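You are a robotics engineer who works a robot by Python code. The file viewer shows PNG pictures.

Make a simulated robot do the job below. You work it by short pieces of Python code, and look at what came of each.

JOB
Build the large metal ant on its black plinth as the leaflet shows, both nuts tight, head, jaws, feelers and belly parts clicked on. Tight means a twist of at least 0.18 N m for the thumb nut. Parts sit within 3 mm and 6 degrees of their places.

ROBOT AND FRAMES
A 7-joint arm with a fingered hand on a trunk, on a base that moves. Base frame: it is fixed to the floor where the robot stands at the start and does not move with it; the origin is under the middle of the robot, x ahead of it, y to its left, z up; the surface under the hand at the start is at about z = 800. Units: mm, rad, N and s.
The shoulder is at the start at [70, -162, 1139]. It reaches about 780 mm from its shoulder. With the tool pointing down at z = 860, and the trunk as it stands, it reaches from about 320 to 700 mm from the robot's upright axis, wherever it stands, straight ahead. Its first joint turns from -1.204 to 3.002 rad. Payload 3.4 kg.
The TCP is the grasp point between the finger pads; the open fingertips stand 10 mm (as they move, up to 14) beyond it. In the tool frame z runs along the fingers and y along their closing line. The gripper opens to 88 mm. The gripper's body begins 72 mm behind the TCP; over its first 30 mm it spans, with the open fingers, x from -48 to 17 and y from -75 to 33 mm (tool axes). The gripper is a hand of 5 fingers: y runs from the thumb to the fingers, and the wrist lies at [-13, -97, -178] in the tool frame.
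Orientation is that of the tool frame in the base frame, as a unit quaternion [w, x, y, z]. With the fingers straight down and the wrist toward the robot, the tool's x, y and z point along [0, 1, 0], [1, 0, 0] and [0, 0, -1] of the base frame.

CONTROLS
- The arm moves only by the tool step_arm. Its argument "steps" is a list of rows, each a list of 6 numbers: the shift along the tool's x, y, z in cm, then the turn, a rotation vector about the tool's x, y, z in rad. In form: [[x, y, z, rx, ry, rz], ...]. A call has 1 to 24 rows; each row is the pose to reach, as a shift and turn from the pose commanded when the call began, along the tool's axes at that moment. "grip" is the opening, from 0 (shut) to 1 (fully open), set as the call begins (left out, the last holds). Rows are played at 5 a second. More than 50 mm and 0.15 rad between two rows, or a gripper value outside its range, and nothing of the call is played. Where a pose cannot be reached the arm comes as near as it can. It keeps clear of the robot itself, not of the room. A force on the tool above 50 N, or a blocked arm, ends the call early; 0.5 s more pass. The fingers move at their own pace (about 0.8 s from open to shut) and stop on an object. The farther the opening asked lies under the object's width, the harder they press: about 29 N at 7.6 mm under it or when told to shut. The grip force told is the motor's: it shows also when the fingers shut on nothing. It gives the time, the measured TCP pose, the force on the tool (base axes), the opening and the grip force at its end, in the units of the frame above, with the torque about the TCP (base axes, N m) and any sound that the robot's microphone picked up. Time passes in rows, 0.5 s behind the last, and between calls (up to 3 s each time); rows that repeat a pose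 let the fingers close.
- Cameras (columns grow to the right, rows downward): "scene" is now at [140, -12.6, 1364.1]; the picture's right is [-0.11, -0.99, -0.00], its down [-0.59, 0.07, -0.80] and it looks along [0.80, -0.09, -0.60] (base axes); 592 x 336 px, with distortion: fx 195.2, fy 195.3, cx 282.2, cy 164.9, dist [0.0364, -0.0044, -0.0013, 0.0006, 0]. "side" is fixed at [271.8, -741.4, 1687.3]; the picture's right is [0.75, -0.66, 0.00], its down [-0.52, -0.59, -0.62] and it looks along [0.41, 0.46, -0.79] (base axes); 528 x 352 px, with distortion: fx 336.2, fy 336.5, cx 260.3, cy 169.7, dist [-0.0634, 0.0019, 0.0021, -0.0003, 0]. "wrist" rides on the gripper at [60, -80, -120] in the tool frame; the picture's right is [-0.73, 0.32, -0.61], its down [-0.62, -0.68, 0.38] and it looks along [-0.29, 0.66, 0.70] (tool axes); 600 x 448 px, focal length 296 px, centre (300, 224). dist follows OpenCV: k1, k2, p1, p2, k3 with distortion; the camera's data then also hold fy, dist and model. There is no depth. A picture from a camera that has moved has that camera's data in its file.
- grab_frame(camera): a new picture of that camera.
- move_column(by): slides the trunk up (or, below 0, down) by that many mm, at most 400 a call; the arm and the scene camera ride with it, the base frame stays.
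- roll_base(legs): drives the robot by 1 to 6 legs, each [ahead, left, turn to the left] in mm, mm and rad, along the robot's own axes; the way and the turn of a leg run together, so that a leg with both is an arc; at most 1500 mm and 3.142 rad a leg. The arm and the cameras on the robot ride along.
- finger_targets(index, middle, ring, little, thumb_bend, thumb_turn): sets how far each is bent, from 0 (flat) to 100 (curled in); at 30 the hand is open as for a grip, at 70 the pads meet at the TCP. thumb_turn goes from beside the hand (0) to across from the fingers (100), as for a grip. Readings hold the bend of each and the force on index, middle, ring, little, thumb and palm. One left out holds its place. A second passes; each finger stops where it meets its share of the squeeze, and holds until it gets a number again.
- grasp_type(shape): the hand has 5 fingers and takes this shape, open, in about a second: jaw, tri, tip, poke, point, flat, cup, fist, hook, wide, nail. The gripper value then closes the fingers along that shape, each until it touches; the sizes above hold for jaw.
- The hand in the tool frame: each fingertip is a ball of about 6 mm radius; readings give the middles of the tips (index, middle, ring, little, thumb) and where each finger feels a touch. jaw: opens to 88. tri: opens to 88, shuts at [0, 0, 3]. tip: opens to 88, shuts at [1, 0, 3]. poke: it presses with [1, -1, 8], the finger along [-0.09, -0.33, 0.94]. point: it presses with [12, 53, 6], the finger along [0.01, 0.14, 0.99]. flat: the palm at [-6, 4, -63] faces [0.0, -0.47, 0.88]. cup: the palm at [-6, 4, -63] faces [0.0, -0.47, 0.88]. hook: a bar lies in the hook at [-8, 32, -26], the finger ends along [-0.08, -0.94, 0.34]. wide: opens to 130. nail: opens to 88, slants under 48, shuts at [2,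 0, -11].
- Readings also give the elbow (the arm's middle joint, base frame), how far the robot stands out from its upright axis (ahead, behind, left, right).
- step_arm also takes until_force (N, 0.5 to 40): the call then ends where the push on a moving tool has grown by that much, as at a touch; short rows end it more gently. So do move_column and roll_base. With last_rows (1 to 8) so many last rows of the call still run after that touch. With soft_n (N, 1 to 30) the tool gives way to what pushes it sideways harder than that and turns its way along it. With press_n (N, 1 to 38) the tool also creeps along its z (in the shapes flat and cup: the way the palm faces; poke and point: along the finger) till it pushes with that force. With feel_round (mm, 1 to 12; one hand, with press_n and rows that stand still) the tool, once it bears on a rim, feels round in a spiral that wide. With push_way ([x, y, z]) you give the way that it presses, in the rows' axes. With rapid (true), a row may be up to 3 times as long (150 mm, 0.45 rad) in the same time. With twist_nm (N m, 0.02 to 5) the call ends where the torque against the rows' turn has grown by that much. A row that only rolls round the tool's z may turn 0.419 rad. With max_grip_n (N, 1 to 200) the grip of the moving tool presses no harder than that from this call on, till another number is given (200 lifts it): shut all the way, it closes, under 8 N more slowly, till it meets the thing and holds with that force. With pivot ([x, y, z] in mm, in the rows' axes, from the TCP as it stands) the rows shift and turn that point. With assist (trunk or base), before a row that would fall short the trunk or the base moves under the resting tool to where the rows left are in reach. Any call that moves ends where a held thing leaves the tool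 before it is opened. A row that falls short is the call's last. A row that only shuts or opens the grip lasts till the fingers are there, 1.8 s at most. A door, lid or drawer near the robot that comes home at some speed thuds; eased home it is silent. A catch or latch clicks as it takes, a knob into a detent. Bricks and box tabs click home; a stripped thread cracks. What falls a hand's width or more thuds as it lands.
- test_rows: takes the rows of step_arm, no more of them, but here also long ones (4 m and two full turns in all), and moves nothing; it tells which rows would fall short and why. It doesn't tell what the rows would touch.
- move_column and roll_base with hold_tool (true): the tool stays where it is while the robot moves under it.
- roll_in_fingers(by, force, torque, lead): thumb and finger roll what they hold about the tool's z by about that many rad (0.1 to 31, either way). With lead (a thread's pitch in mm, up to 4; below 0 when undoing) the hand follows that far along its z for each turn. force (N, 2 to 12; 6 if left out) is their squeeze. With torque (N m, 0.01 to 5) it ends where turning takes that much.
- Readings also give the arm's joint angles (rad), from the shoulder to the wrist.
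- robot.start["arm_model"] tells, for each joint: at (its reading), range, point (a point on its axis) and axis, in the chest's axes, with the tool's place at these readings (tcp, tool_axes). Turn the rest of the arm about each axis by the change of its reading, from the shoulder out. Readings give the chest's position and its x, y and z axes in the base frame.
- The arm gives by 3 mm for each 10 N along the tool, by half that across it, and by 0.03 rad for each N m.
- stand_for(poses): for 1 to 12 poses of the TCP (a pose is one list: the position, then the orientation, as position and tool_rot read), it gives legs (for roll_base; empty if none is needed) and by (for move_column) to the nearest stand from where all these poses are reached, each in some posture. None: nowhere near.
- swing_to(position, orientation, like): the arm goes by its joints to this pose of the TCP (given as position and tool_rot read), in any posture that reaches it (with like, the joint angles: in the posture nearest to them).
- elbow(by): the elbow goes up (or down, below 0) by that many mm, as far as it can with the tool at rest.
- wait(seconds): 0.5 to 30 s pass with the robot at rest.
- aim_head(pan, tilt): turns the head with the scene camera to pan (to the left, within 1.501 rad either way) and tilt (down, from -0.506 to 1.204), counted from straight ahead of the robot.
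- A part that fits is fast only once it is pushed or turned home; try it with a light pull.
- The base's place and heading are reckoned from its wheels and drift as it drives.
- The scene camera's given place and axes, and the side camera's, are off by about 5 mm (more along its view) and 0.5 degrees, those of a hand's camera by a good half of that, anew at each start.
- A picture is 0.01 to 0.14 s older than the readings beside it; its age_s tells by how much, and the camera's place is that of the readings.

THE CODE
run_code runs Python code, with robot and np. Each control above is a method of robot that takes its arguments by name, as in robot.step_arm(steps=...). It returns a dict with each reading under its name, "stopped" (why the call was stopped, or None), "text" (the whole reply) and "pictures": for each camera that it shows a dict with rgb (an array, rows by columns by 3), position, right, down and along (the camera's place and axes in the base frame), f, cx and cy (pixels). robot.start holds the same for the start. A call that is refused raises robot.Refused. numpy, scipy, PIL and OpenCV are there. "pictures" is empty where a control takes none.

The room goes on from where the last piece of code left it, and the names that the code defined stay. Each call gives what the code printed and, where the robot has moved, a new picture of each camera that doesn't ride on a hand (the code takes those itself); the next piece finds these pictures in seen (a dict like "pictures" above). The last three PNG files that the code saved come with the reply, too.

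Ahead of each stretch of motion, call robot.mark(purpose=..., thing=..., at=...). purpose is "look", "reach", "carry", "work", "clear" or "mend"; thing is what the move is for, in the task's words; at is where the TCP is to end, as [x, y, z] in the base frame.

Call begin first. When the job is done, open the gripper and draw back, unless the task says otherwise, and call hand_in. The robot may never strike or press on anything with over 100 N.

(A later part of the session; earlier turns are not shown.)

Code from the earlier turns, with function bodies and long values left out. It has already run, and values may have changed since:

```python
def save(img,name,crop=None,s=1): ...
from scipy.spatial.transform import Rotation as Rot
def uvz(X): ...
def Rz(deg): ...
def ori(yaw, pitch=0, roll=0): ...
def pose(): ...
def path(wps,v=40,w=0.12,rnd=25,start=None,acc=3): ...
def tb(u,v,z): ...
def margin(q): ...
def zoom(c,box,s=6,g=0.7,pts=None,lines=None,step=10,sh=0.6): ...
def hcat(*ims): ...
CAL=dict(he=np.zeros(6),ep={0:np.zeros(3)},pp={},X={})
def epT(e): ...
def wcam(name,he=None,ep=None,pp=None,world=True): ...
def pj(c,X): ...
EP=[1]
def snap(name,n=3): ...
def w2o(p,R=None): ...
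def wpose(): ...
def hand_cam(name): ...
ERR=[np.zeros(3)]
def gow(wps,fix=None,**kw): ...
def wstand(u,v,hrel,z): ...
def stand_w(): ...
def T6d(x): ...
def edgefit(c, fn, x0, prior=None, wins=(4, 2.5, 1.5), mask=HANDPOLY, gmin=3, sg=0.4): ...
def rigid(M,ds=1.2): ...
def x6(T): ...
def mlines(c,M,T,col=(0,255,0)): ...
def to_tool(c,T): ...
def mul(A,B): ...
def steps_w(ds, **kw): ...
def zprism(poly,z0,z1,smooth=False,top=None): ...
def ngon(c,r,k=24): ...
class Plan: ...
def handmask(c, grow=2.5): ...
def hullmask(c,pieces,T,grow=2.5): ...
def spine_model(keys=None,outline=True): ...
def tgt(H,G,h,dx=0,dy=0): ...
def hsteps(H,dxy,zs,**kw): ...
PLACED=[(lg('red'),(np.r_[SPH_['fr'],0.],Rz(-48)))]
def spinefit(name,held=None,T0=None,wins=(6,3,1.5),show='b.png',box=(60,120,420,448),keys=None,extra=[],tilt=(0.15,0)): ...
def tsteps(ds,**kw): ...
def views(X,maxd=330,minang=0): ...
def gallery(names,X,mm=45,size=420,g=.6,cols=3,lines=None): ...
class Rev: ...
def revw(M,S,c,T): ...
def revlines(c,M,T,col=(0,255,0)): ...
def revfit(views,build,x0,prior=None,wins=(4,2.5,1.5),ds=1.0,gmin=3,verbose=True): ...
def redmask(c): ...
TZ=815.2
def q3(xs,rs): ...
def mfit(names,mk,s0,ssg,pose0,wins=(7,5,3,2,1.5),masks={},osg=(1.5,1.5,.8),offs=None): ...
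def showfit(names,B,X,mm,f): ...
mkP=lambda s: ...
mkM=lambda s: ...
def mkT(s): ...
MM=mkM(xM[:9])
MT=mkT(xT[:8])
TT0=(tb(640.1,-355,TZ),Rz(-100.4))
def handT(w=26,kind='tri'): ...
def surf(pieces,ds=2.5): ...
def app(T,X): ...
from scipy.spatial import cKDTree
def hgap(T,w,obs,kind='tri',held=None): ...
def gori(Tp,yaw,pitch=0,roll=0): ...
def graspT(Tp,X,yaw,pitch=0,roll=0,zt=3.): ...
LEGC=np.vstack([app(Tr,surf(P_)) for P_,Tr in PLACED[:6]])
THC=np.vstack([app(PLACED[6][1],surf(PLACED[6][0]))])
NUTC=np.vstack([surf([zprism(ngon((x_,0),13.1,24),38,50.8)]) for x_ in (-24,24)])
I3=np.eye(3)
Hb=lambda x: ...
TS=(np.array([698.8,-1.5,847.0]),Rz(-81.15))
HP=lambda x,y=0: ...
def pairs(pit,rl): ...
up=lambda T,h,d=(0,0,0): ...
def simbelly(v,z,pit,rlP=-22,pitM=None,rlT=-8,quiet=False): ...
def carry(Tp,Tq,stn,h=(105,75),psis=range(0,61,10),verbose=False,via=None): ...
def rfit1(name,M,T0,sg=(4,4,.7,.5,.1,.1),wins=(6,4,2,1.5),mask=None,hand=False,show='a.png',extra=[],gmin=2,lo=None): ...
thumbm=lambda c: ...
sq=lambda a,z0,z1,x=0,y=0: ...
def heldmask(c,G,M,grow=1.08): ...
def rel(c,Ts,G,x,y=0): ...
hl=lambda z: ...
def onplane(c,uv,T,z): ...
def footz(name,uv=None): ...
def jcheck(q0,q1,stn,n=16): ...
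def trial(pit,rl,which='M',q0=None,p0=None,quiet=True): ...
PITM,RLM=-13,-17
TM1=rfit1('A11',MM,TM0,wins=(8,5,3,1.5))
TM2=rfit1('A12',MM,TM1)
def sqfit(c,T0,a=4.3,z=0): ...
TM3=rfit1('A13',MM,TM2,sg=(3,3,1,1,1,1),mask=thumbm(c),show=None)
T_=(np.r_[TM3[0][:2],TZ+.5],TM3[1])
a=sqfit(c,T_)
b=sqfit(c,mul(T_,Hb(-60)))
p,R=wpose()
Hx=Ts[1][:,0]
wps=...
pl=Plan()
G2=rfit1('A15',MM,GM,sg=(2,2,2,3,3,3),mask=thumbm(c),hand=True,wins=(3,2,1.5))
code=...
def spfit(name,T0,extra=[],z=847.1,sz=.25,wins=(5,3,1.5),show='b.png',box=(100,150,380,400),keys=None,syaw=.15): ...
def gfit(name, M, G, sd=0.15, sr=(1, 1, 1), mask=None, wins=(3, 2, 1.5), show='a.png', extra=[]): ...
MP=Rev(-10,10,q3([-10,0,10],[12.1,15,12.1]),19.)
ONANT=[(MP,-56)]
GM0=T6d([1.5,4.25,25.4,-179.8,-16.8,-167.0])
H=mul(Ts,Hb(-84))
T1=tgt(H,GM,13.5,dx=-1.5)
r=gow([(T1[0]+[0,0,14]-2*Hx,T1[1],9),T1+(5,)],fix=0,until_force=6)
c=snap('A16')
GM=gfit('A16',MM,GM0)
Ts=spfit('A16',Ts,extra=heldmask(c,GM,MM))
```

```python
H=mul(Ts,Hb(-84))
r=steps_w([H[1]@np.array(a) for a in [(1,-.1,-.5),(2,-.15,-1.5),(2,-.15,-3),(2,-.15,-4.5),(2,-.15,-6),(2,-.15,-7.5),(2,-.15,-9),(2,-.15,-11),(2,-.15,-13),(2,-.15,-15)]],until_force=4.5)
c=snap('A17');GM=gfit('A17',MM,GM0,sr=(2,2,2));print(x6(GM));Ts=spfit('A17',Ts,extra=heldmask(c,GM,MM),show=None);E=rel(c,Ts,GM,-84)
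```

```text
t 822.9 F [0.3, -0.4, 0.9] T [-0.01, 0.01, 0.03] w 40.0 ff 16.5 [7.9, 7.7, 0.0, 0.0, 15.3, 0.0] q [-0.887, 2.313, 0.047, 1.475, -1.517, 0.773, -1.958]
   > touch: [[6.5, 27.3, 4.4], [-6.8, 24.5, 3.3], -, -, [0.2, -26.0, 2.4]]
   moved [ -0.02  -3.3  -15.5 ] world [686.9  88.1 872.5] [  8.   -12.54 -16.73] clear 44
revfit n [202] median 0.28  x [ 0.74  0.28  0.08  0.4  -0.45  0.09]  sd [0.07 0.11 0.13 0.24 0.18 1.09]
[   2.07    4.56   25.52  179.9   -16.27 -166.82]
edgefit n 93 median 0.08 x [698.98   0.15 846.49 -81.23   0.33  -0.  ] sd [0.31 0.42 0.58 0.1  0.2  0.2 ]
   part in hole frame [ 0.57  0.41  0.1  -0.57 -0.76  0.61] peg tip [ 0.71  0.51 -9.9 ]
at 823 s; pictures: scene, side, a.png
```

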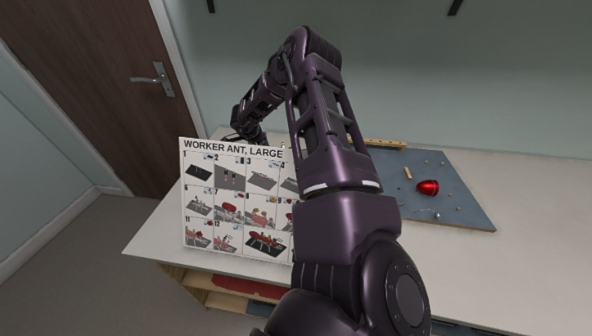

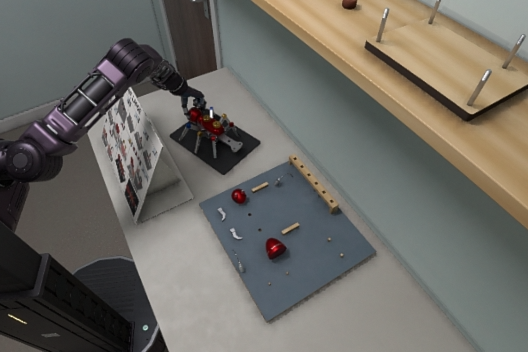

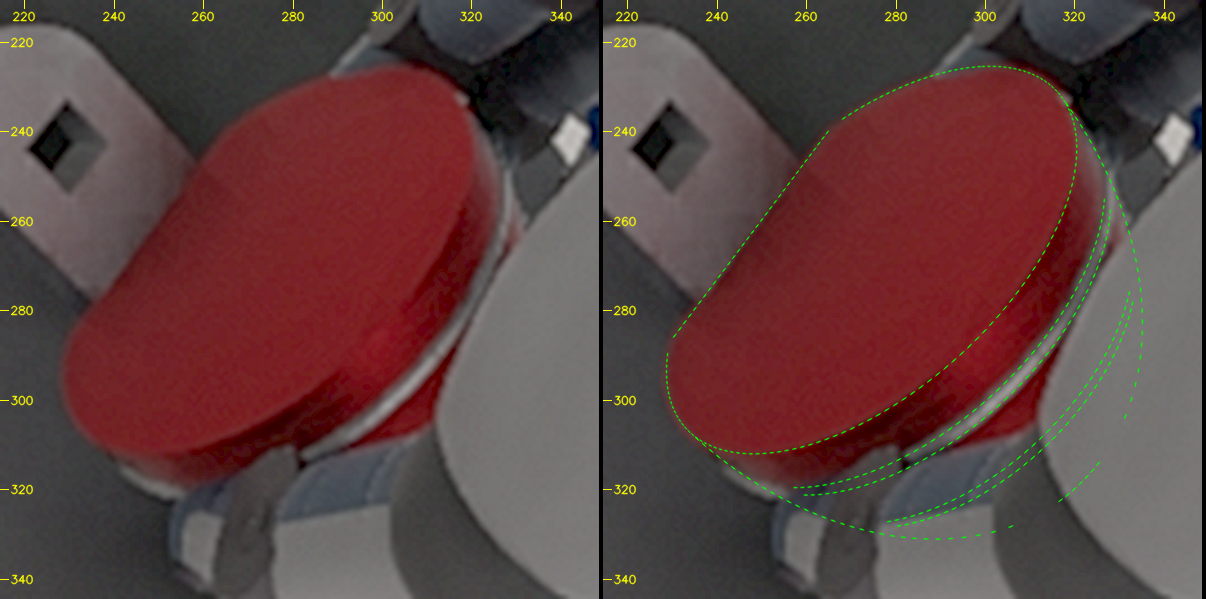

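```python
robot.mark(purpose='work',thing='middle belly part',at=[float(a) for a in pose()[0]-[0,0,1]])
r=hsteps(H,(0,0),[1,2,3,4,5,5.5],until_force=14);print(r['fingertips'])
c=snap('A18');GM=gfit('A18',MM,GM,sr=(2,2,2),sd=.6);print(x6(GM));Ts=spfit('A18',Ts,extra=heldmask(c,GM,MM),show=None);E=rel(c,Ts,GM,-84)
```

```text
t 824.4 F [0.9, -1.5, 8.1] T [-0.06, 0.05, -0.03] w 39.6 ff 16.0 [7.8, 7.8, 0.0, 0.1, 16.4, 0.0] q [-0.901, 2.311, 0.052, 1.466, -1.517, 0.768, -1.957]
   > touch: [[7.1, 27.4, 3.1], [-7.0, 24.7, 3.4], -, -, [-0.9, -26.3, 2.1]]
   > heard: snap
   moved [ 0.11 -0.3  -1.4 ] world [687.01  87.8  871.1 ] [  7.94 -12.46 -16.67] clear 43
[[7.0, 28.4, 3.3], [-7.9, 26.3, 2.8], [-20.1, -3.8, -54.4], [-31.0, -4.5, -60.0], [-1.2, -28.2, 1.7]]
revfit n [185] median 0.15  x [-0.65 -0.32 -1.07  0.56  0.77 -0.39]  sd [0.11 0.2  0.28 0.24 0.21 1.08]
[   1.71    4.09   24.4   179.15  -16.9  -167.01]
edgefit n 94 median 0.09 x [698.92  -0.15 846.9  -81.14   0.28   0.  ] sd [0.25 0.35 0.46 0.09 0.18 0.2 ]
   part in hole frame [ 0.6   0.54 -0.38 -0.17  0.12  0.29] peg tip [  0.58   0.59 -10.38]
at 824 s; pictures: scene, side, a.png
```

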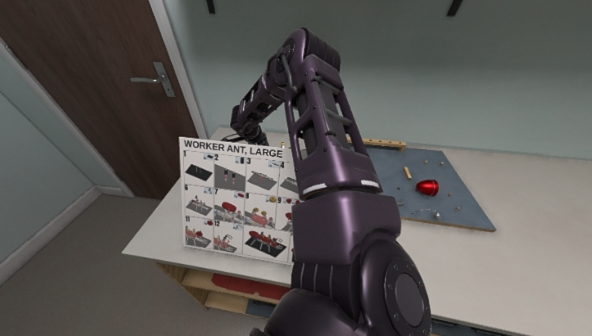

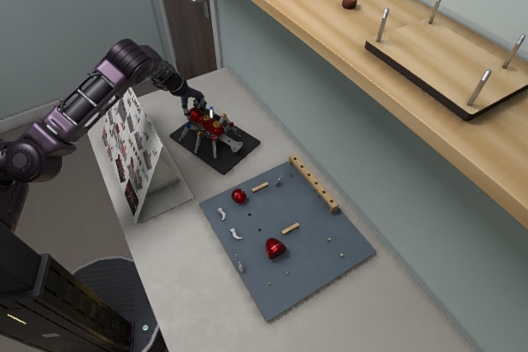

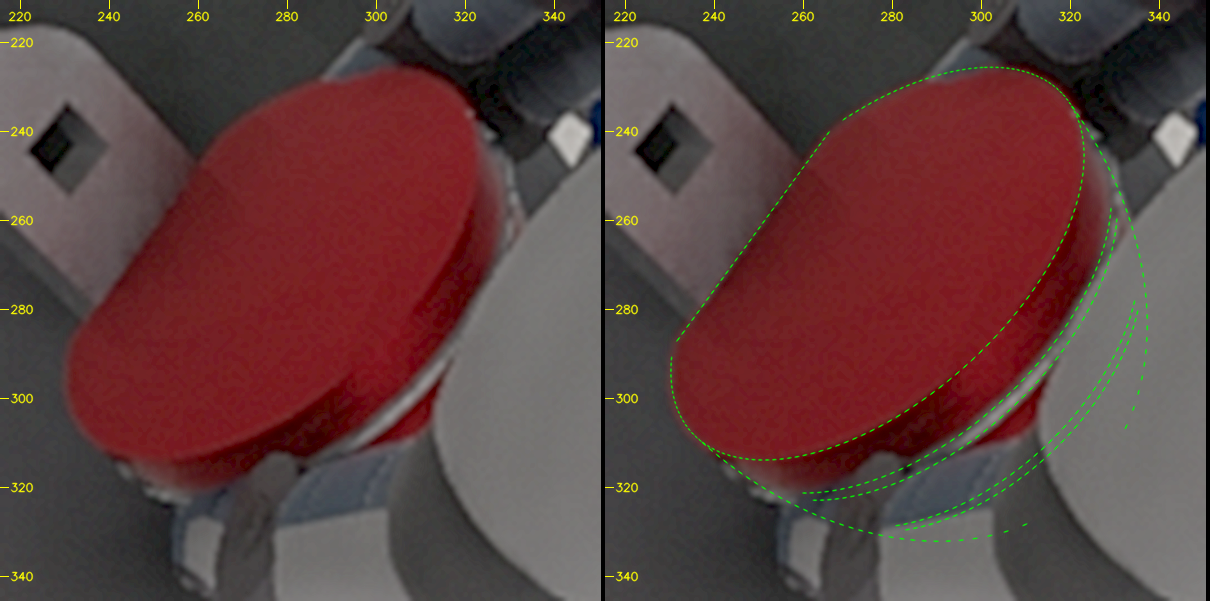

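```python
r=hsteps(H,(0,0),[-1.5,-3,-4.2,-5.2,-5.9,-5.9,-5.9],until_force=14)
c=snap('A19');GM=gfit('A19',MM,GM,sr=(2,2,2),sd=.6,show=None);Ts=spfit('A19',Ts,extra=heldmask(c,GM,MM),show=None);E=rel(c,Ts,GM,-84)
ONANT.append((MM,-83.6))
def trialT(pit,rl,z=None,vs=None,quiet=True):
    B=[graspT(T,(0,0,22.5),90,pit,rl) for T in (TT0,mul(Ts,Hb(-116.5)))];pl=Plan();p,R=pl.pose();res=[];v0=stand_w()[1]
    def st(wps): pl.go(wps,quiet=quiet);res.append((pl.o[:,0].all(),round(pl.o[:,1].min()),round(pl.o[:,2].min(),2),round(pl.o[:,3].min(),2),round(margin(pl.q),2)))
    st([(p+[0,0,50],R),(tb(660,110,955),ori(2,pit,rl)),(tb(650,-110,948),ori(-6,pit,rl))])
    if vs is not None: pl.stn[:2]=wstand(30,vs,64,0)[:2]
    st([up(B[0],72,tb(0,25,0)),B[0]]);st([up(B[0],53),(tb(645,-280,930),B[0][1]),(tb(652,-120,957),ori(-4,pit,rl))])
    if vs is not None: pl.stn[:2]=wstand(30,10,64,0)[:2]
    st([up(B[1],86,tb(0,-70,0)),up(B[1],66),B[1]])
    return np.array(res,float).tolist()
for pit in (-9,-11,-13):
    for rl in (-20,-25,-30): print(pit,rl,trialT(pit,rl))
for vs in (-50,-80): print(vs,trialT(-13,-17,vs=vs))
```

```text
t 826.1 F [2.8, -2.1, -1.6] T [0.0, 0.06, 0.07] w 39.6 ff 15.5 [8.8, 8.8, 0.0, 0.0, 14.8, 0.1] q [-0.885, 2.311, 0.045, 1.478, -1.517, 0.773, -1.96]
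   > mean force: [2.65, -1.6, -1.52]
   > touch: [[6.6, 26.9, 3.7], [-7.5, 24.0, 3.0], -, -, [0.6, -25.7, 2.1]]
   moved [0.19 0.3  1.8 ] world [687.2   88.11 872.9 ] [  8.21 -12.83 -16.78] clear 43
revfit n [163] median 0.28  x [ 1.01 -0.23  0.36 -0.6   0.89 -0.64]  sd [0.12 0.2  0.28 0.28 0.33 1.07]
edgefit n 91 median 0.13 x [699.56   0.51 847.29 -80.95   0.08   0.02] sd [0.23 0.32 0.43 0.08 0.16 0.2 ]
   part in hole frame [-0.27 -0.41  0.77 -0.68  1.1  -0.74] peg tip [-0.46 -0.53 -9.22]
-9 -20 [[1.0, 44.0, 0.21, 0.54, 0.21], [1.0, 61.0, 0.17, 0.15, 0.17], [1.0, 65.0, 0.1, 0.16, 0.15], [1.0, 23.0, 0.1, 0.37, 0.1]]
-9 -25 [[1.0, 44.0, 0.21, 0.6, 0.21], [1.0, 55.0, 0.21, 0.06, 0.42], [1.0, 62.0, 0.15, 0.0, 0.15], [1.0, 16.0, 0.1, 0.45, 0.1]]
-9 -30 [[1.0, 44.0, 0.21, 0.66, 0.21], [1.0, 49.0, 0.21, 0.21, 0.45], [1.0, 55.0, 0.15, 0.18, 0.15], [1.0, 9.0, 0.1, 0.53, 0.1]]
-11 -20 [[1.0, 44.0, 0.22, 0.57, 0.22], [1.0, 67.0, 0.1, 0.29, 0.1], [1.0, 68.0, 0.07, 0.3, 0.24], [1.0, 29.0, 0.15, 0.72, 0.15]]
-11 -25 [[1.0, 44.0, 0.22, 0.62, 0.22], [1.0, 61.0, 0.22, 0.01, 0.45], [1.0, 67.0, 0.18, 0.0, 0.18], [1.0, 21.0, 0.1, 0.54, 0.1]]
-11 -30 [[1.0, 44.0, 0.22, 0.67, 0.22], [1.0, 55.0, 0.22, 0.17, 0.46], [1.0, 61.0, 0.16, 0.12, 0.16], [1.0, 14.0, 0.1, 0.53, 0.1]]
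-13 -20 [[1.0, 44.0, 0.24, 0.61, 0.24], [1.0, 73.0, 0.05, 0.41, 0.05], [1.0, 72.0, 0.02, 0.44, 0.29], [1.0, 33.0, 0.1, 0.86, 0.12]]
-13 -25 [[1.0, 44.0, 0.24, 0.65, 0.24], [1.0, 68.0, 0.23, 0.18, 0.26], [1.0, 70.0, 0.17, 0.19, 0.19], [1.0, 25.0, 0.1, 0.56, 0.1]]
-13 -30 [[1.0, 44.0, 0.23, 0.69, 0.23], [1.0, 61.0, 0.23, 0.14, 0.48], [1.0, 67.0, 0.1, 0.02, 0.1], [1.0, 18.0, 0.1, 0.35, 0.1]]
-50 [[1.0, 44.0, 0.24, 0.59, 0.24], [1.0, 74.0, 0.18, 0.29, 0.18], [1.0, 73.0, 0.13, 0.3, 0.23], [1.0, 38.0, 0.23, 0.62, 0.23]]
-80 [[1.0, 44.0, 0.24, 0.59, 0.24], [1.0, 82.0, 0.23, 0.22, 0.43], [1.0, 73.0, 0.23, 0.23, 0.26], [1.0, 38.0, 0.25, 0.69, 0.25]]
at 826 s; pictures: scene, side
```

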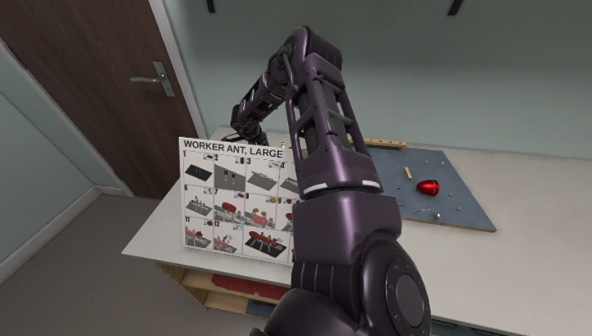

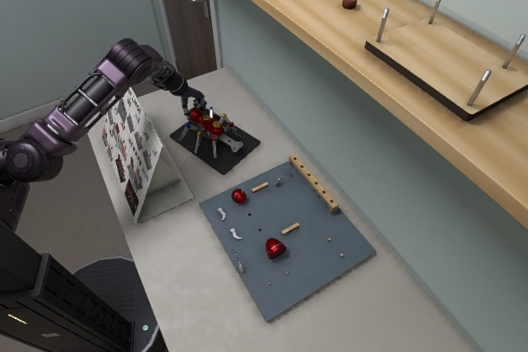

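```python
r=hsteps(H,(0,0),[-.9,-1.7,-1.7,-1.7],until_force=7)
c=snap('A20');GM=gfit('A20',MM,GM,sr=(2,2,2),sd=.6);Ts=spfit('A20',Ts,extra=heldmask(c,GM,MM),show=None);E=rel(c,Ts,GM,-84)
```

```text
t 827.1 F [1.3, -0.7, -4.4] T [0.03, 0.05, 0.1] w 39.6 ff 16.0 [8.8, 8.7, 0.0, 0.0, 14.7, 0.0] q [-0.881, 2.309, 0.044, 1.482, -1.518, 0.773, -1.958]
   > mean force: [2.46, -0.17, -4.29]
   > touch: [[7.0, 27.1, 3.2], [-6.8, 24.7, 2.8], -, -, [0.9, -24.8, 2.0]]
   moved [-0.09 -0.3   0.4 ] world [687.11  87.81 873.3 ] [  8.21 -12.83 -16.78] clear 43
revfit n [213] median 0.19  x [ 0.51  0.01 -0.05  0.27 -1.13  0.2 ]  sd [0.11 0.19 0.26 0.22 0.2  1.11]
edgefit n 93 median 0.11 x [699.49   0.46 847.4  -80.94   0.06   0.02] sd [0.25 0.34 0.49 0.08 0.16 0.2 ]
   part in hole frame [-0.1  -0.4   0.99 -0.4  -0.   -0.54] peg tip [-0.1  -0.49 -9.01]
at 827 s; pictures: scene, side, a.png
```

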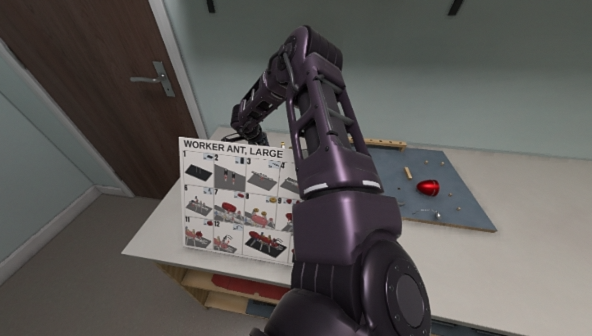

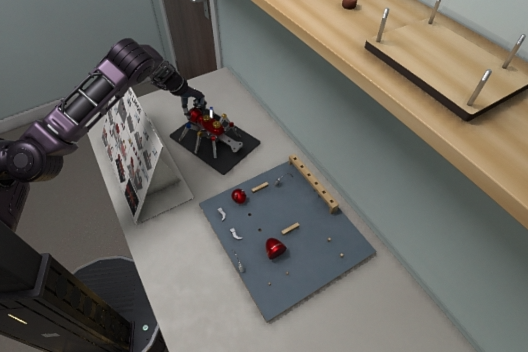

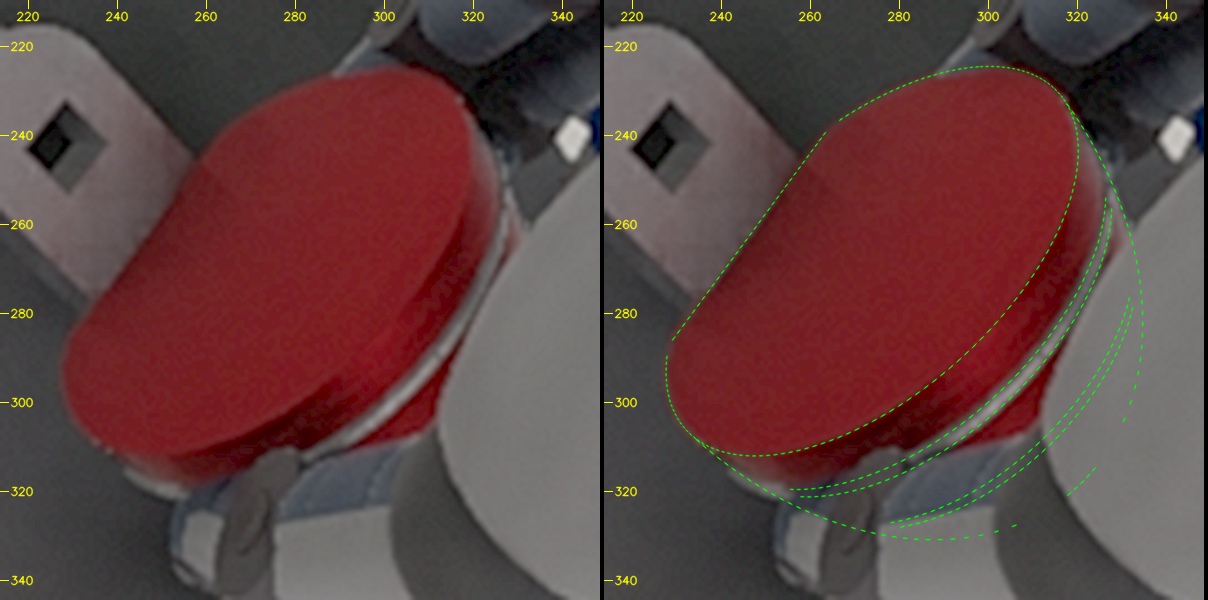

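```python
def trialT2(pit,rl,z,hl=53,quiet=True):
    B=[graspT(T,(0,0,22.5),90,pit,rl) for T in (TT0,mul(Ts,Hb(-116.5)))];pl=Plan();p,R=pl.pose();res=[]
    def st(wps): pl.go(wps,quiet=quiet);res.append((pl.o[:,0].all(),round(pl.o[:,1].min()),round(pl.o[:,2].min(),2),round(pl.o[:,3].min(),2),round(margin(pl.q),2)))
    st([(p+[0,0,50],R),(tb(660,110,955),ori(2,pit,rl)),(tb(650,-110,940),ori(-6,pit,rl)),up(B[0],60,tb(0,40,0)),up(B[0],42)])
    st([B[0]]);st([up(B[0],hl),(tb(645,-240,905),B[0][1]),(tb(652,-60,948),ori(-4,pit,rl)),(tb(655,120,952),ori(4,pit,rl)),up(B[1],72,tb(0,-15,0)),up(B[1],45)]);st([B[1]])
    return np.array(res,float).tolist()
for pit in (-10,-11.5,-13):
    for rl in (-19,-21,-23): print(pit,rl,trialT2(pit,rl,0,40))
```

```text
-10 -19 [[1.0, 44.0, 0.04, 0.21, 0.04], [1.0, 172.0, 0.04, 0.4, 0.13], [1.0, 47.0, 0.1, 0.4, 0.27], [1.0, 27.0, 0.14, 1.0, 0.14]]
-10 -21 [[1.0, 44.0, 0.1, 0.13, 0.1], [1.0, 160.0, 0.11, 0.24, 0.23], [1.0, 45.0, 0.12, 0.24, 0.26], [1.0, 25.0, 0.13, 1.01, 0.13]]
-10 -23 [[1.0, 44.0, 0.23, 0.0, 0.51], [1.0, 110.0, 0.48, 0.21, 0.48], [1.0, 42.0, 0.06, 0.08, 0.1], [1.0, 21.0, 0.1, 0.79, 0.1]]
-11.5 -19 [[0.0, 44.0, 0.02, 0.3, 0.02], [1.0, 175.0, 0.02, 0.54, 0.07], [1.0, 52.0, 0.06, 0.55, 0.26], [1.0, 31.0, 0.13, 1.0, 0.13]]
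-11.5 -21 [[1.0, 44.0, 0.04, 0.26, 0.04], [1.0, 165.0, 0.05, 0.36, 0.16], [1.0, 49.0, 0.1, 0.36, 0.25], [1.0, 28.0, 0.12, 1.02, 0.12]]
-11.5 -23 [[1.0, 44.0, 0.1, 0.21, 0.1], [1.0, 150.0, 0.11, 0.18, 0.23], [1.0, 47.0, 0.19, 0.19, 0.19], [1.0, 25.0, 0.15, 0.89, 0.15]]
-13 -19 [[0.0, 44.0, 0.02, 0.37, 0.02], [1.0, 173.0, 0.02, 0.58, 0.03], [0.0, 56.0, 0.02, 0.59, 0.25], [1.0, 34.0, 0.12, 1.0, 0.12]]
-13 -21 [[1.0, 44.0, 0.02, 0.34, 0.02], [1.0, 166.0, 0.02, 0.43, 0.1], [1.0, 53.0, 0.08, 0.47, 0.24], [1.0, 32.0, 0.11, 1.02, 0.11]]
-13 -23 [[1.0, 44.0, 0.08, 0.3, 0.08], [1.0, 165.0, 0.1, 0.44, 0.19], [1.0, 50.0, 0.1, 0.45, 0.22], [1.0, 29.0, 0.1, 1.03, 0.1]]
at 827 s; pictures: none, as the robot has not moved
```

```python
PITT,RLT=-11.8,-23
C0=graspT(TT0,(0,0,22.5),90,PITT,RLT);p,R=wpose()
robot.mark(purpose='clear',thing='middle belly part',at=[float(a) for a in w2o(p+[0,0,50])]);ERR[0]=np.zeros(3)
r=gow([(p+[0,0,-1.2],R,.5),(p+[0,0,22],R,8),(p+[0,0,50],R,14)],grip=0.76,fix=0)
c=snap('A21');Ts=spfit('A21',Ts,show=None)
Tx=rfit1('A21',MM,mul(Ts,Hb(-84)),sg=(1,1,2,2,2,2),wins=(3,2,1.5),show='b.png')
robot.mark(purpose='reach',thing='belly tip',at=[float(a) for a in w2o(C0[0])])
r=gow([(tb(660,110,955),ori(2,PITT,RLT)),(tb(650,-110,940),ori(-6,PITT,RLT)),up(C0,62,tb(0,40,0)),up(C0,44)+(20,)],grip=0.82,fix=0)
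c=snap('A22');TT1=rfit1('A22',MT,TT0,wins=(8,5,3,1.5));print(uvz(TT1[0]),r['fingertips'])
```

```text
t 830.6 F [0.3, 0.0, 0.1] T [-0.01, 0.02, 0.02] w 68.3 ff 0.1 [0.0, 0.0, 0.0, 0.1, 0.1, 0.0] q [-0.728, 2.311, 0.026, 1.504, -1.456, 0.874, -2.053]
   world [685.58  89.07 924.6 ] [  8.07 -12.65 -16.81] err [-1.5  1.3  1.3] psi 35 clear 68
edgefit n 113 median 0.09 x [698.67   0.56 847.12 -80.89   0.3    0.02] sd [0.18 0.27 0.44 0.08 0.21 0.2 ]
revfit n [466] median 0.22  x [ 0.36  0.26  0.21 -0.53 -0.58  0.24]  sd [0.19 0.5  0.34 0.19 0.17 1.27]
t 835.3 F [0.7, 0.8, -0.5] T [0.03, -0.01, 0.01] w 73.2 ff 0.0 [0.0, 0.1, 0.1, 0.0, 0.1, 0.0] q [0.773, 2.243, -2.002, 1.395, -1.302, 0.316, -2.943]
   world [ 567.39 -466.9   883.9 ] [-10.37 -12.16 -23.1 ] err [ 3.55 -0.36 -0.5 ] psi 24 clear 170
revfit n [285] median 0.33  x [-0.77  0.87 -0.86 -0.08  0.01 -0.  ]  sd [0.21 0.12 0.24 0.3  0.1  0.1 ]
[ 640.97 -354.23  814.34] [[7.7, 42.4, 3.4], [-7.3, 41.9, 3.4], [-21.7, -6.4, -47.0], [-31.1, -6.7, -52.2], [-0.2, -42.5, 3.6]]
at 835 s; pictures: scene, side, b.png, a.png
```

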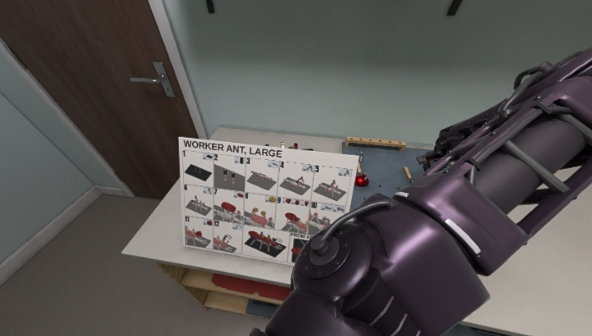

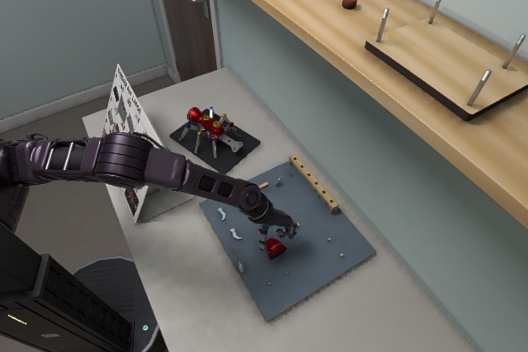

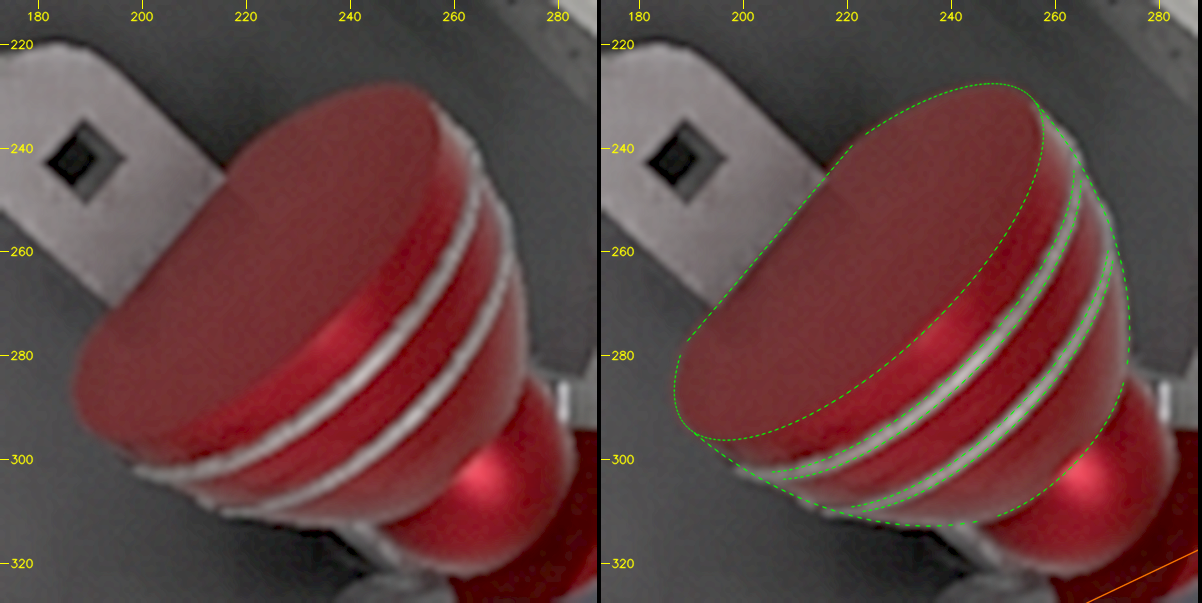

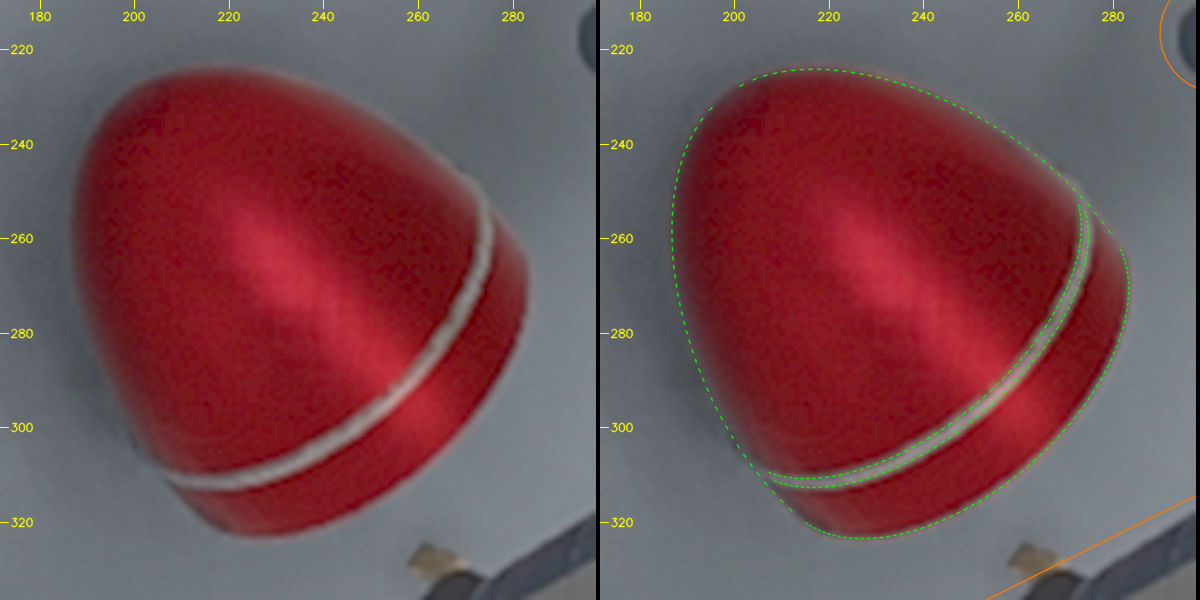

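```python
C0=graspT(TT1,(0.5,0,22.3),90,PITT,RLT);p,R=wpose();d=C0[0]-p;print(d)
r=steps_w([d*[.3,.3,.12],d*[.7,.7,.35],d*[1,1,.6],d*[1,1,.82],d*[1,1,.95],d])
c=snap('A23');TT2=rfit1('A23',MT,(np.r_[TT1[0][:2],TZ],TT1[1]),mask=thumbm(c));print(uvz(TT2[0]),to_tool(c,(app(TT2,(0.5,0,MT.zc)),I3))[0],r['fingertips'])
save(zoom(c,(60,100,380,400),3),'b.png')
xh22=sqfit(wcam('A22'),mul(TT1,Hb(-81)));xh23=sqfit(c,mul(TT2,Hb(-81)))
```

```text
[ -2.66   0.38 -44.56]
t 836.8 F [0.1, -0.4, 0.3] T [0.0, 0.01, 0.0] w 73.2 ff 0.0 [0.0, 0.0, 0.0, 0.0, 0.2, 0.1] q [0.77, 2.126, -2.136, 1.356, -1.339, 0.178, -2.817]
   moved [ -2.58  -0.77 -44.  ] world [ 564.81 -467.66  839.9 ] [-10.31 -11.93 -22.99] clear 150
revfit n [93] median 0.32  x [ 0.91 -0.82 -0.05 -0.26  0.    0.  ]  sd [0.24 0.19 0.37 0.37 0.1  0.1 ]
[ 640.15 -355.14  815.15] [ 0.41 -1.01  3.44] [[7.7, 42.4, 3.4], [-7.3, 41.9, 3.4], [-21.7, -6.4, -47.0], [-31.1, -6.7, -52.2], [-0.2, -42.5, 3.6]]
edgefit n 36 median 0.06 x [ 0.26 -0.12 -0.34  4.62] sd [0.09 0.1  1.53 0.07]
edgefit n 36 median 0.07 x [ 0.09 -0.62  0.12  4.59] sd [0.08 0.09 1.36 0.06]
at 837 s; pictures: scene, side, a.png, b.png
```

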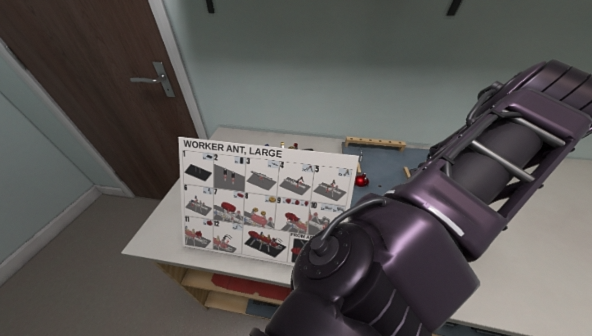

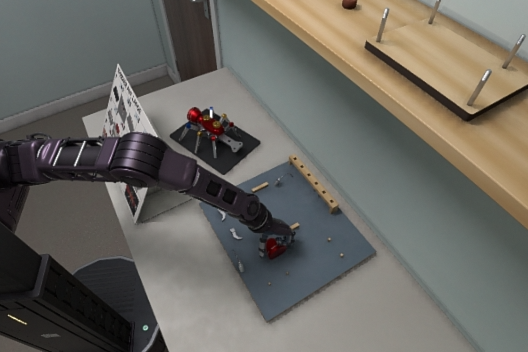

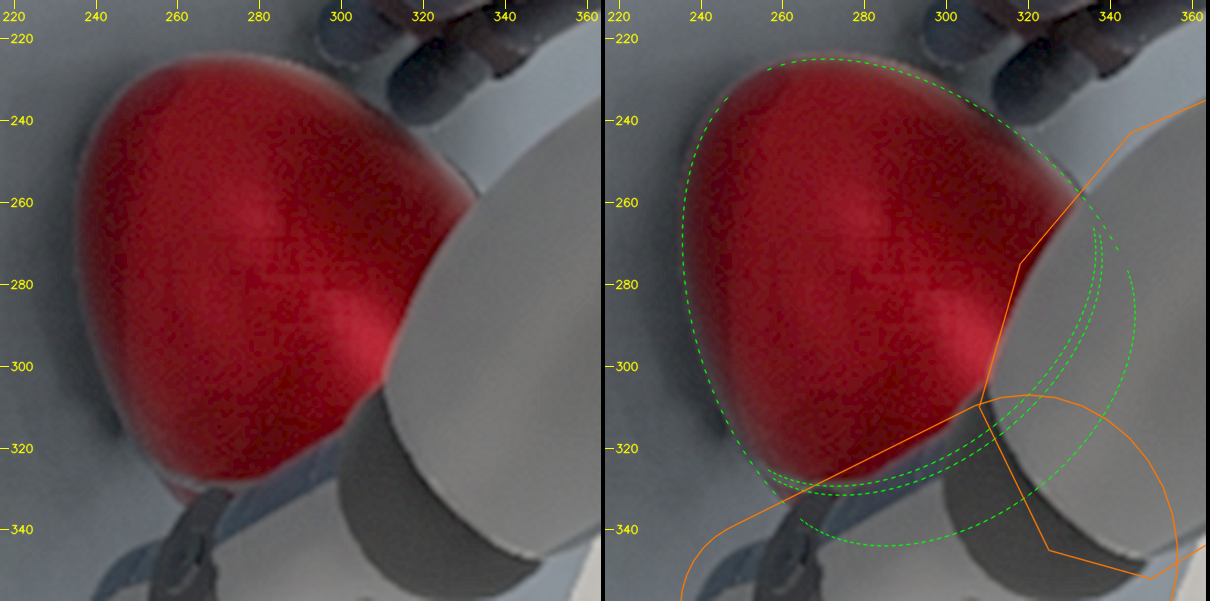

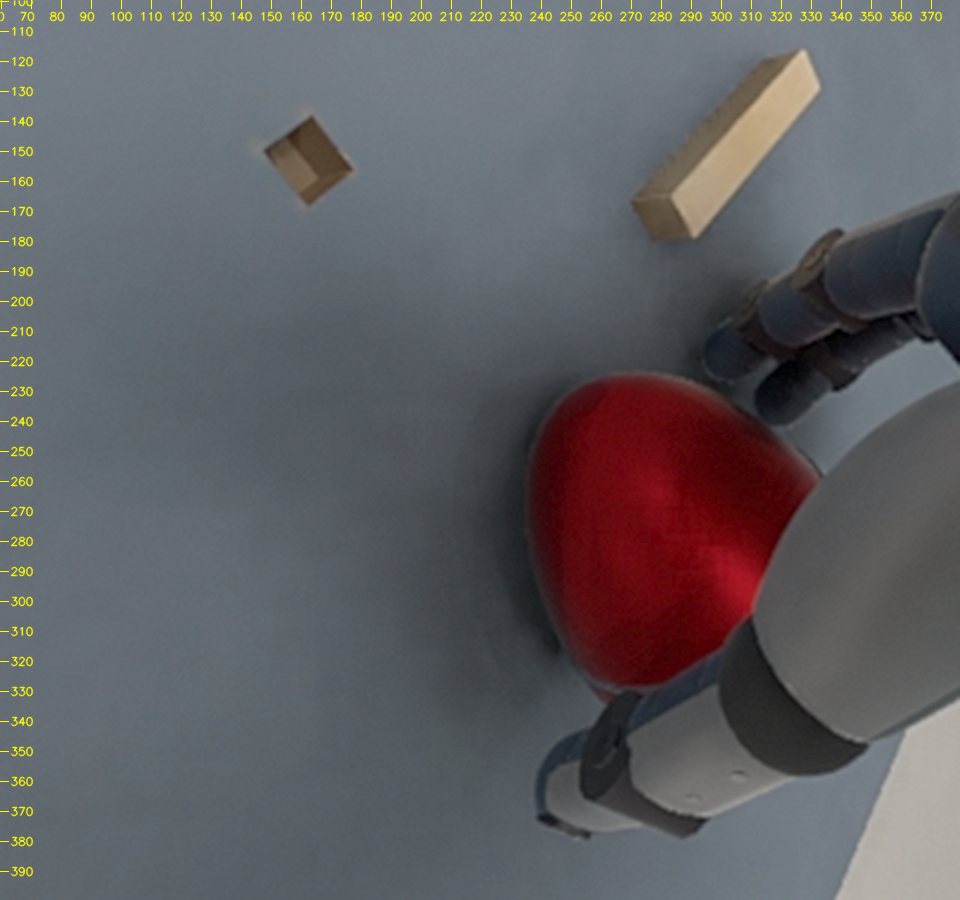

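```python
r=tsteps([(0,-.6,0)]*6,grip=0.,max_grip_n=16);print(r['fingertips'])
c=snap('A24');TT3=rfit1('A24',MT,TT2,sg=(3,3,.5,.5,.3,.3),mask=thumbm(c),show=None);GT=to_tool(c,TT3);print(x6(GT),app(GT,(.5,0,MT.zc)));xh24=sqfit(c,mul(TT3,Hb(-81)))
robot.mark(purpose='carry',thing='belly tip',at=[float(a) for a in w2o(tgt(mul(Ts,Hb(-116.5)),GT,0)[0])])
r=steps_w([(0,0,z) for z in (1.5,4,8,13,20,28,36,42,45)],until_force=10);print(r['fingertips'])
c=snap('A25');G2=gfit('A25',MT,GT,sr=(.5,.5,.1));print(x6(G2));save(zoom(c,(100,130,360,370),4),'b.png')
```

```text
t 839.4 F [1.2, 0.5, 0.1] T [0.02, -0.01, 0.0] w 42.5 ff 16.2 [7.8, 7.9, 0.0, 0.0, 14.5, 0.0] q [0.768, 2.126, -2.136, 1.358, -1.339, 0.178, -2.815]
   > mean force: [1.25, 0.15, -0.11]
   > touch: [[6.2, 21.4, 4.3], [-7.1, 23.4, 2.5], -, -, [-0.7, -28.0, 3.2]]
   moved [0.3  0.01 0.1 ] world [ 565.1  -467.65  840.  ] [-10.31 -11.93 -22.99] clear 150
[[7.5, 24.8, 3.1], [-6.8, 28.3, 3.3], [-21.6, -5.5, -54.1], [-31.4, -5.3, -59.2], [-0.1, -31.0, 2.9]]
revfit n [75] median 0.35  x [ 0.4  -0.21 -0.07  0.21 -0.04  0.  ]  sd [0.3  0.28 0.43 0.42 0.29 0.3 ]
[   8.84    3.02   23.22 -179.76  -23.   -168.16] [ 0.1  -1.47  3.87]
edgefit n 36 median 0.07 x [-0.29  0.01 -0.11  4.62] sd [0.08 0.09 1.34 0.06]
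t 842.1 F [0.2, 0.2, -1.9] T [-0.03, -0.03, 0.0] w 42.6 ff 16.1 [7.6, 7.6, 0.0, 0.0, 15.0, 0.0] q [0.766, 2.25, -2.005, 1.408, -1.307, 0.305, -2.932]
   > touch: [[6.3, 22.0, 4.4], [-6.7, 23.7, 2.8], -, -, [-0.3, -28.5, 2.8]]
   moved [-1.49 -0.34 44.6 ] world [ 563.61 -467.99  884.6 ] [-10.31 -11.93 -22.99] clear 171
[[7.5, 24.8, 3.1], [-7.7, 26.8, 2.8], [-21.5, -4.5, -54.7], [-31.4, -5.3, -59.2], [-0.1, -31.0, 2.9]]
revfit n [75] median 0.21  x [ 0.47 -0.35  0.43  0.23 -0.02 -0.  ]  sd [0.12 0.13 0.14 0.41 0.47 0.1 ]
[   9.3     2.67   23.65  180.    -22.94 -168.06]
at 842 s; pictures: scene, side, a.png, b.png
```

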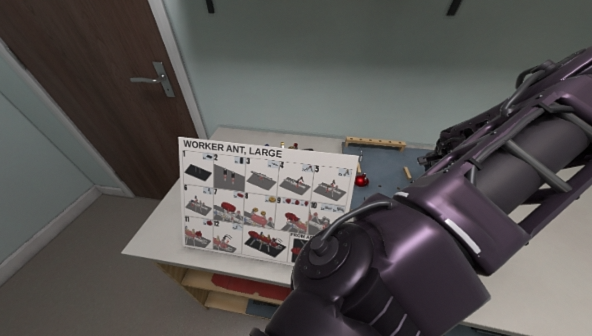

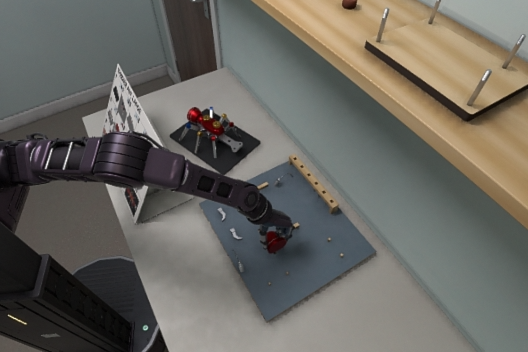

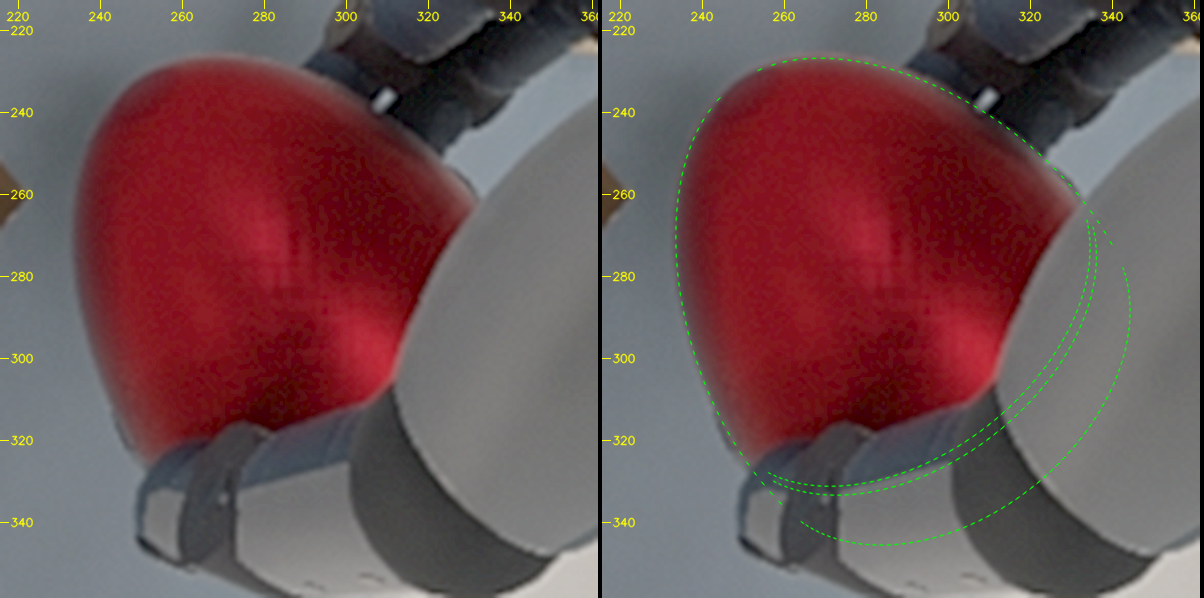

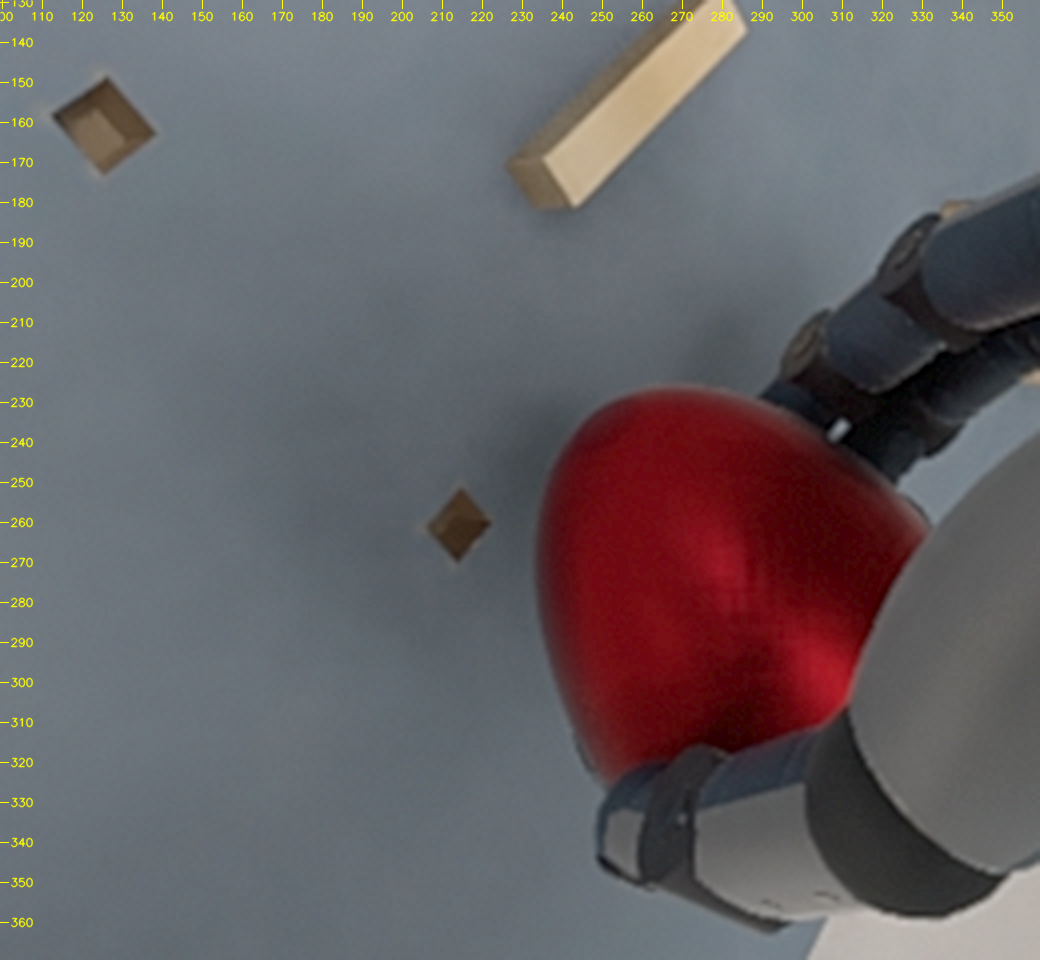

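```python
c=wcam('A25');T_=(np.r_[TT3[0][:2],TZ],TT3[1]);a=sqfit(c,T_);b=sqfit(c,mul(T_,Hb(-81)));print('spacing',a[:2]-b[:2],'peg in part',a[:2]-b[:2]+xh22[:2],a[:2]-b[:2]+xh24[:2])
GT=GT0=G2;T1=tgt(mul(Ts,Hb(-116.5)),GT,0);p,R=wpose();ERR[0]=np.zeros(3);Hx=Ts[1][:,0]
wps=[(tb(645,-240,910),R),(tb(652,-60,950),ori(-4,PITT,RLT)),(tb(655,120,958),ori(4,PITT,RLT)),up(T1,80,-2*Hx),up(T1,60,-6*Hx),up(T1,42,-6*Hx)+(14,)]
pl=Plan();pl.go([w[:2] for w in wps]);ok=pl.o[:,0].all();pl.go([T1])
Re,te=epT(CAL['ep'][EP[0]]);OBA={'ant':app(Ts,np.vstack([LEGC,THC,NUTC,app(Hb(-56),MP.cloud()),app(Hb(-84),MM.cloud(30,64))])),'head':tb(638,-140,0)+np.array([[a,b,858.] for a in (-25,0,25) for b in (-25,0,25)])}
def pathmin(wps,G,X,obs,w,kind='tri'):
    pl=path([w2o(a[0],a[1]) for a in wps],start=pose(),v=10,w=0.05,acc=5);m={};tr={k:cKDTree(O) for k,O in obs.items()};S,lab=handT(w,kind)
    for p,R in pl:
        T=(Re@p+te,Re@R)
        for k,t in tr.items():
            d1=(t.query(app(T,S[:,:3]))[0]-S[:,3]).min();d2=99 if X is None else t.query(app(mul(T,G),X))[0].min();o=m.get(k,(99,99));m[k]=(round(min(o[0],d1),1),round(min(o[1],d2),1))
    return m
XT=np.vstack([MT.cloud(20,40),[[4,4,-10],[4,-4,-10],[-4,4,-10],[-4,-4,-10]]]);m=pathmin(wps,GT,XT,OBA,44);print(m)
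if ok and min(min(v) for v in m.values())>4:
    r=gow(wps,fix=0)
    c=snap('A26');GT=gfit('A26',MT,GT0,sr=(.5,.5,.1));print(x6(GT))
    Ts=spfit('A26',Ts,extra=heldmask(c,GT,MT),box=(100,150,400,440));E=rel(c,Ts,GT,-116.5)
```

```text
edgefit n 36 median 0.06 x [-1.29  0.66 -0.53  4.5 ] sd [0.15 0.14 2.14 0.1 ]
edgefit n 36 median 0.07 x [-0.16  0.56  0.09  4.61] sd [0.09 0.1  1.56 0.07]
spacing [-1.13  0.1 ] peg in part [-0.87 -0.02] [-1.42  0.11]
go       ok clr  46 mg 0.10 |q6| 0.22 [-0.89  2.43  0.1   1.42 -1.43  0.91 -2.04] psi 29 clr 46 [647. 247. 915.] [  9. -12. -23.]
go       ok clr  27 mg 0.13 |q6| 0.83 [-0.99  2.43  0.1   1.41 -1.48  0.83 -1.96] psi 26 clr 27 [649. 241. 873.] [  9. -12. -23.]
{'ant': (np.float64(20.3), np.float64(6.8)), 'head': (np.float64(49.6), np.float64(32.1))}
t 847.0 F [-0.2, 0.0, -1.2] T [0.01, 0.01, -0.01] w 41.0 ff 16.1 [7.1, 7.1, 0.0, 0.1, 14.0, 0.0] q [-0.892, 2.36, 0.213, 1.443, -1.541, 1.002, -2.014]
   > touch: [[6.8, 21.3, 3.4], [-6.7, 24.0, 3.6], -, -, [-0.4, -28.0, 3.5]]
   world [680.22 123.04 914.4 ] [  9.38 -11.73 -22.86] err [-1.58  0.64 -0.77] psi 37 clear 44
revfit n [71] median 0.26  x [ 0.71  0.25  0.14 -0.14  0.2  -0.  ]  sd [0.12 0.13 0.14 0.41 0.47 0.1 ]
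[  10.09    2.92   23.76 -179.9   -23.17 -168.11]
edgefit n 76 median 0.08 x [698.89  -0.2  847.03 -80.85   0.07   0.01] sd [0.24 0.45 0.46 0.08 0.15 0.2 ]
   part in hole frame [-8.25 -1.22 41.35  0.08  0.22  0.2 ] peg tip [-8.29 -1.19 31.35]
at 847 s; pictures: scene, side, a.png, b.png
```

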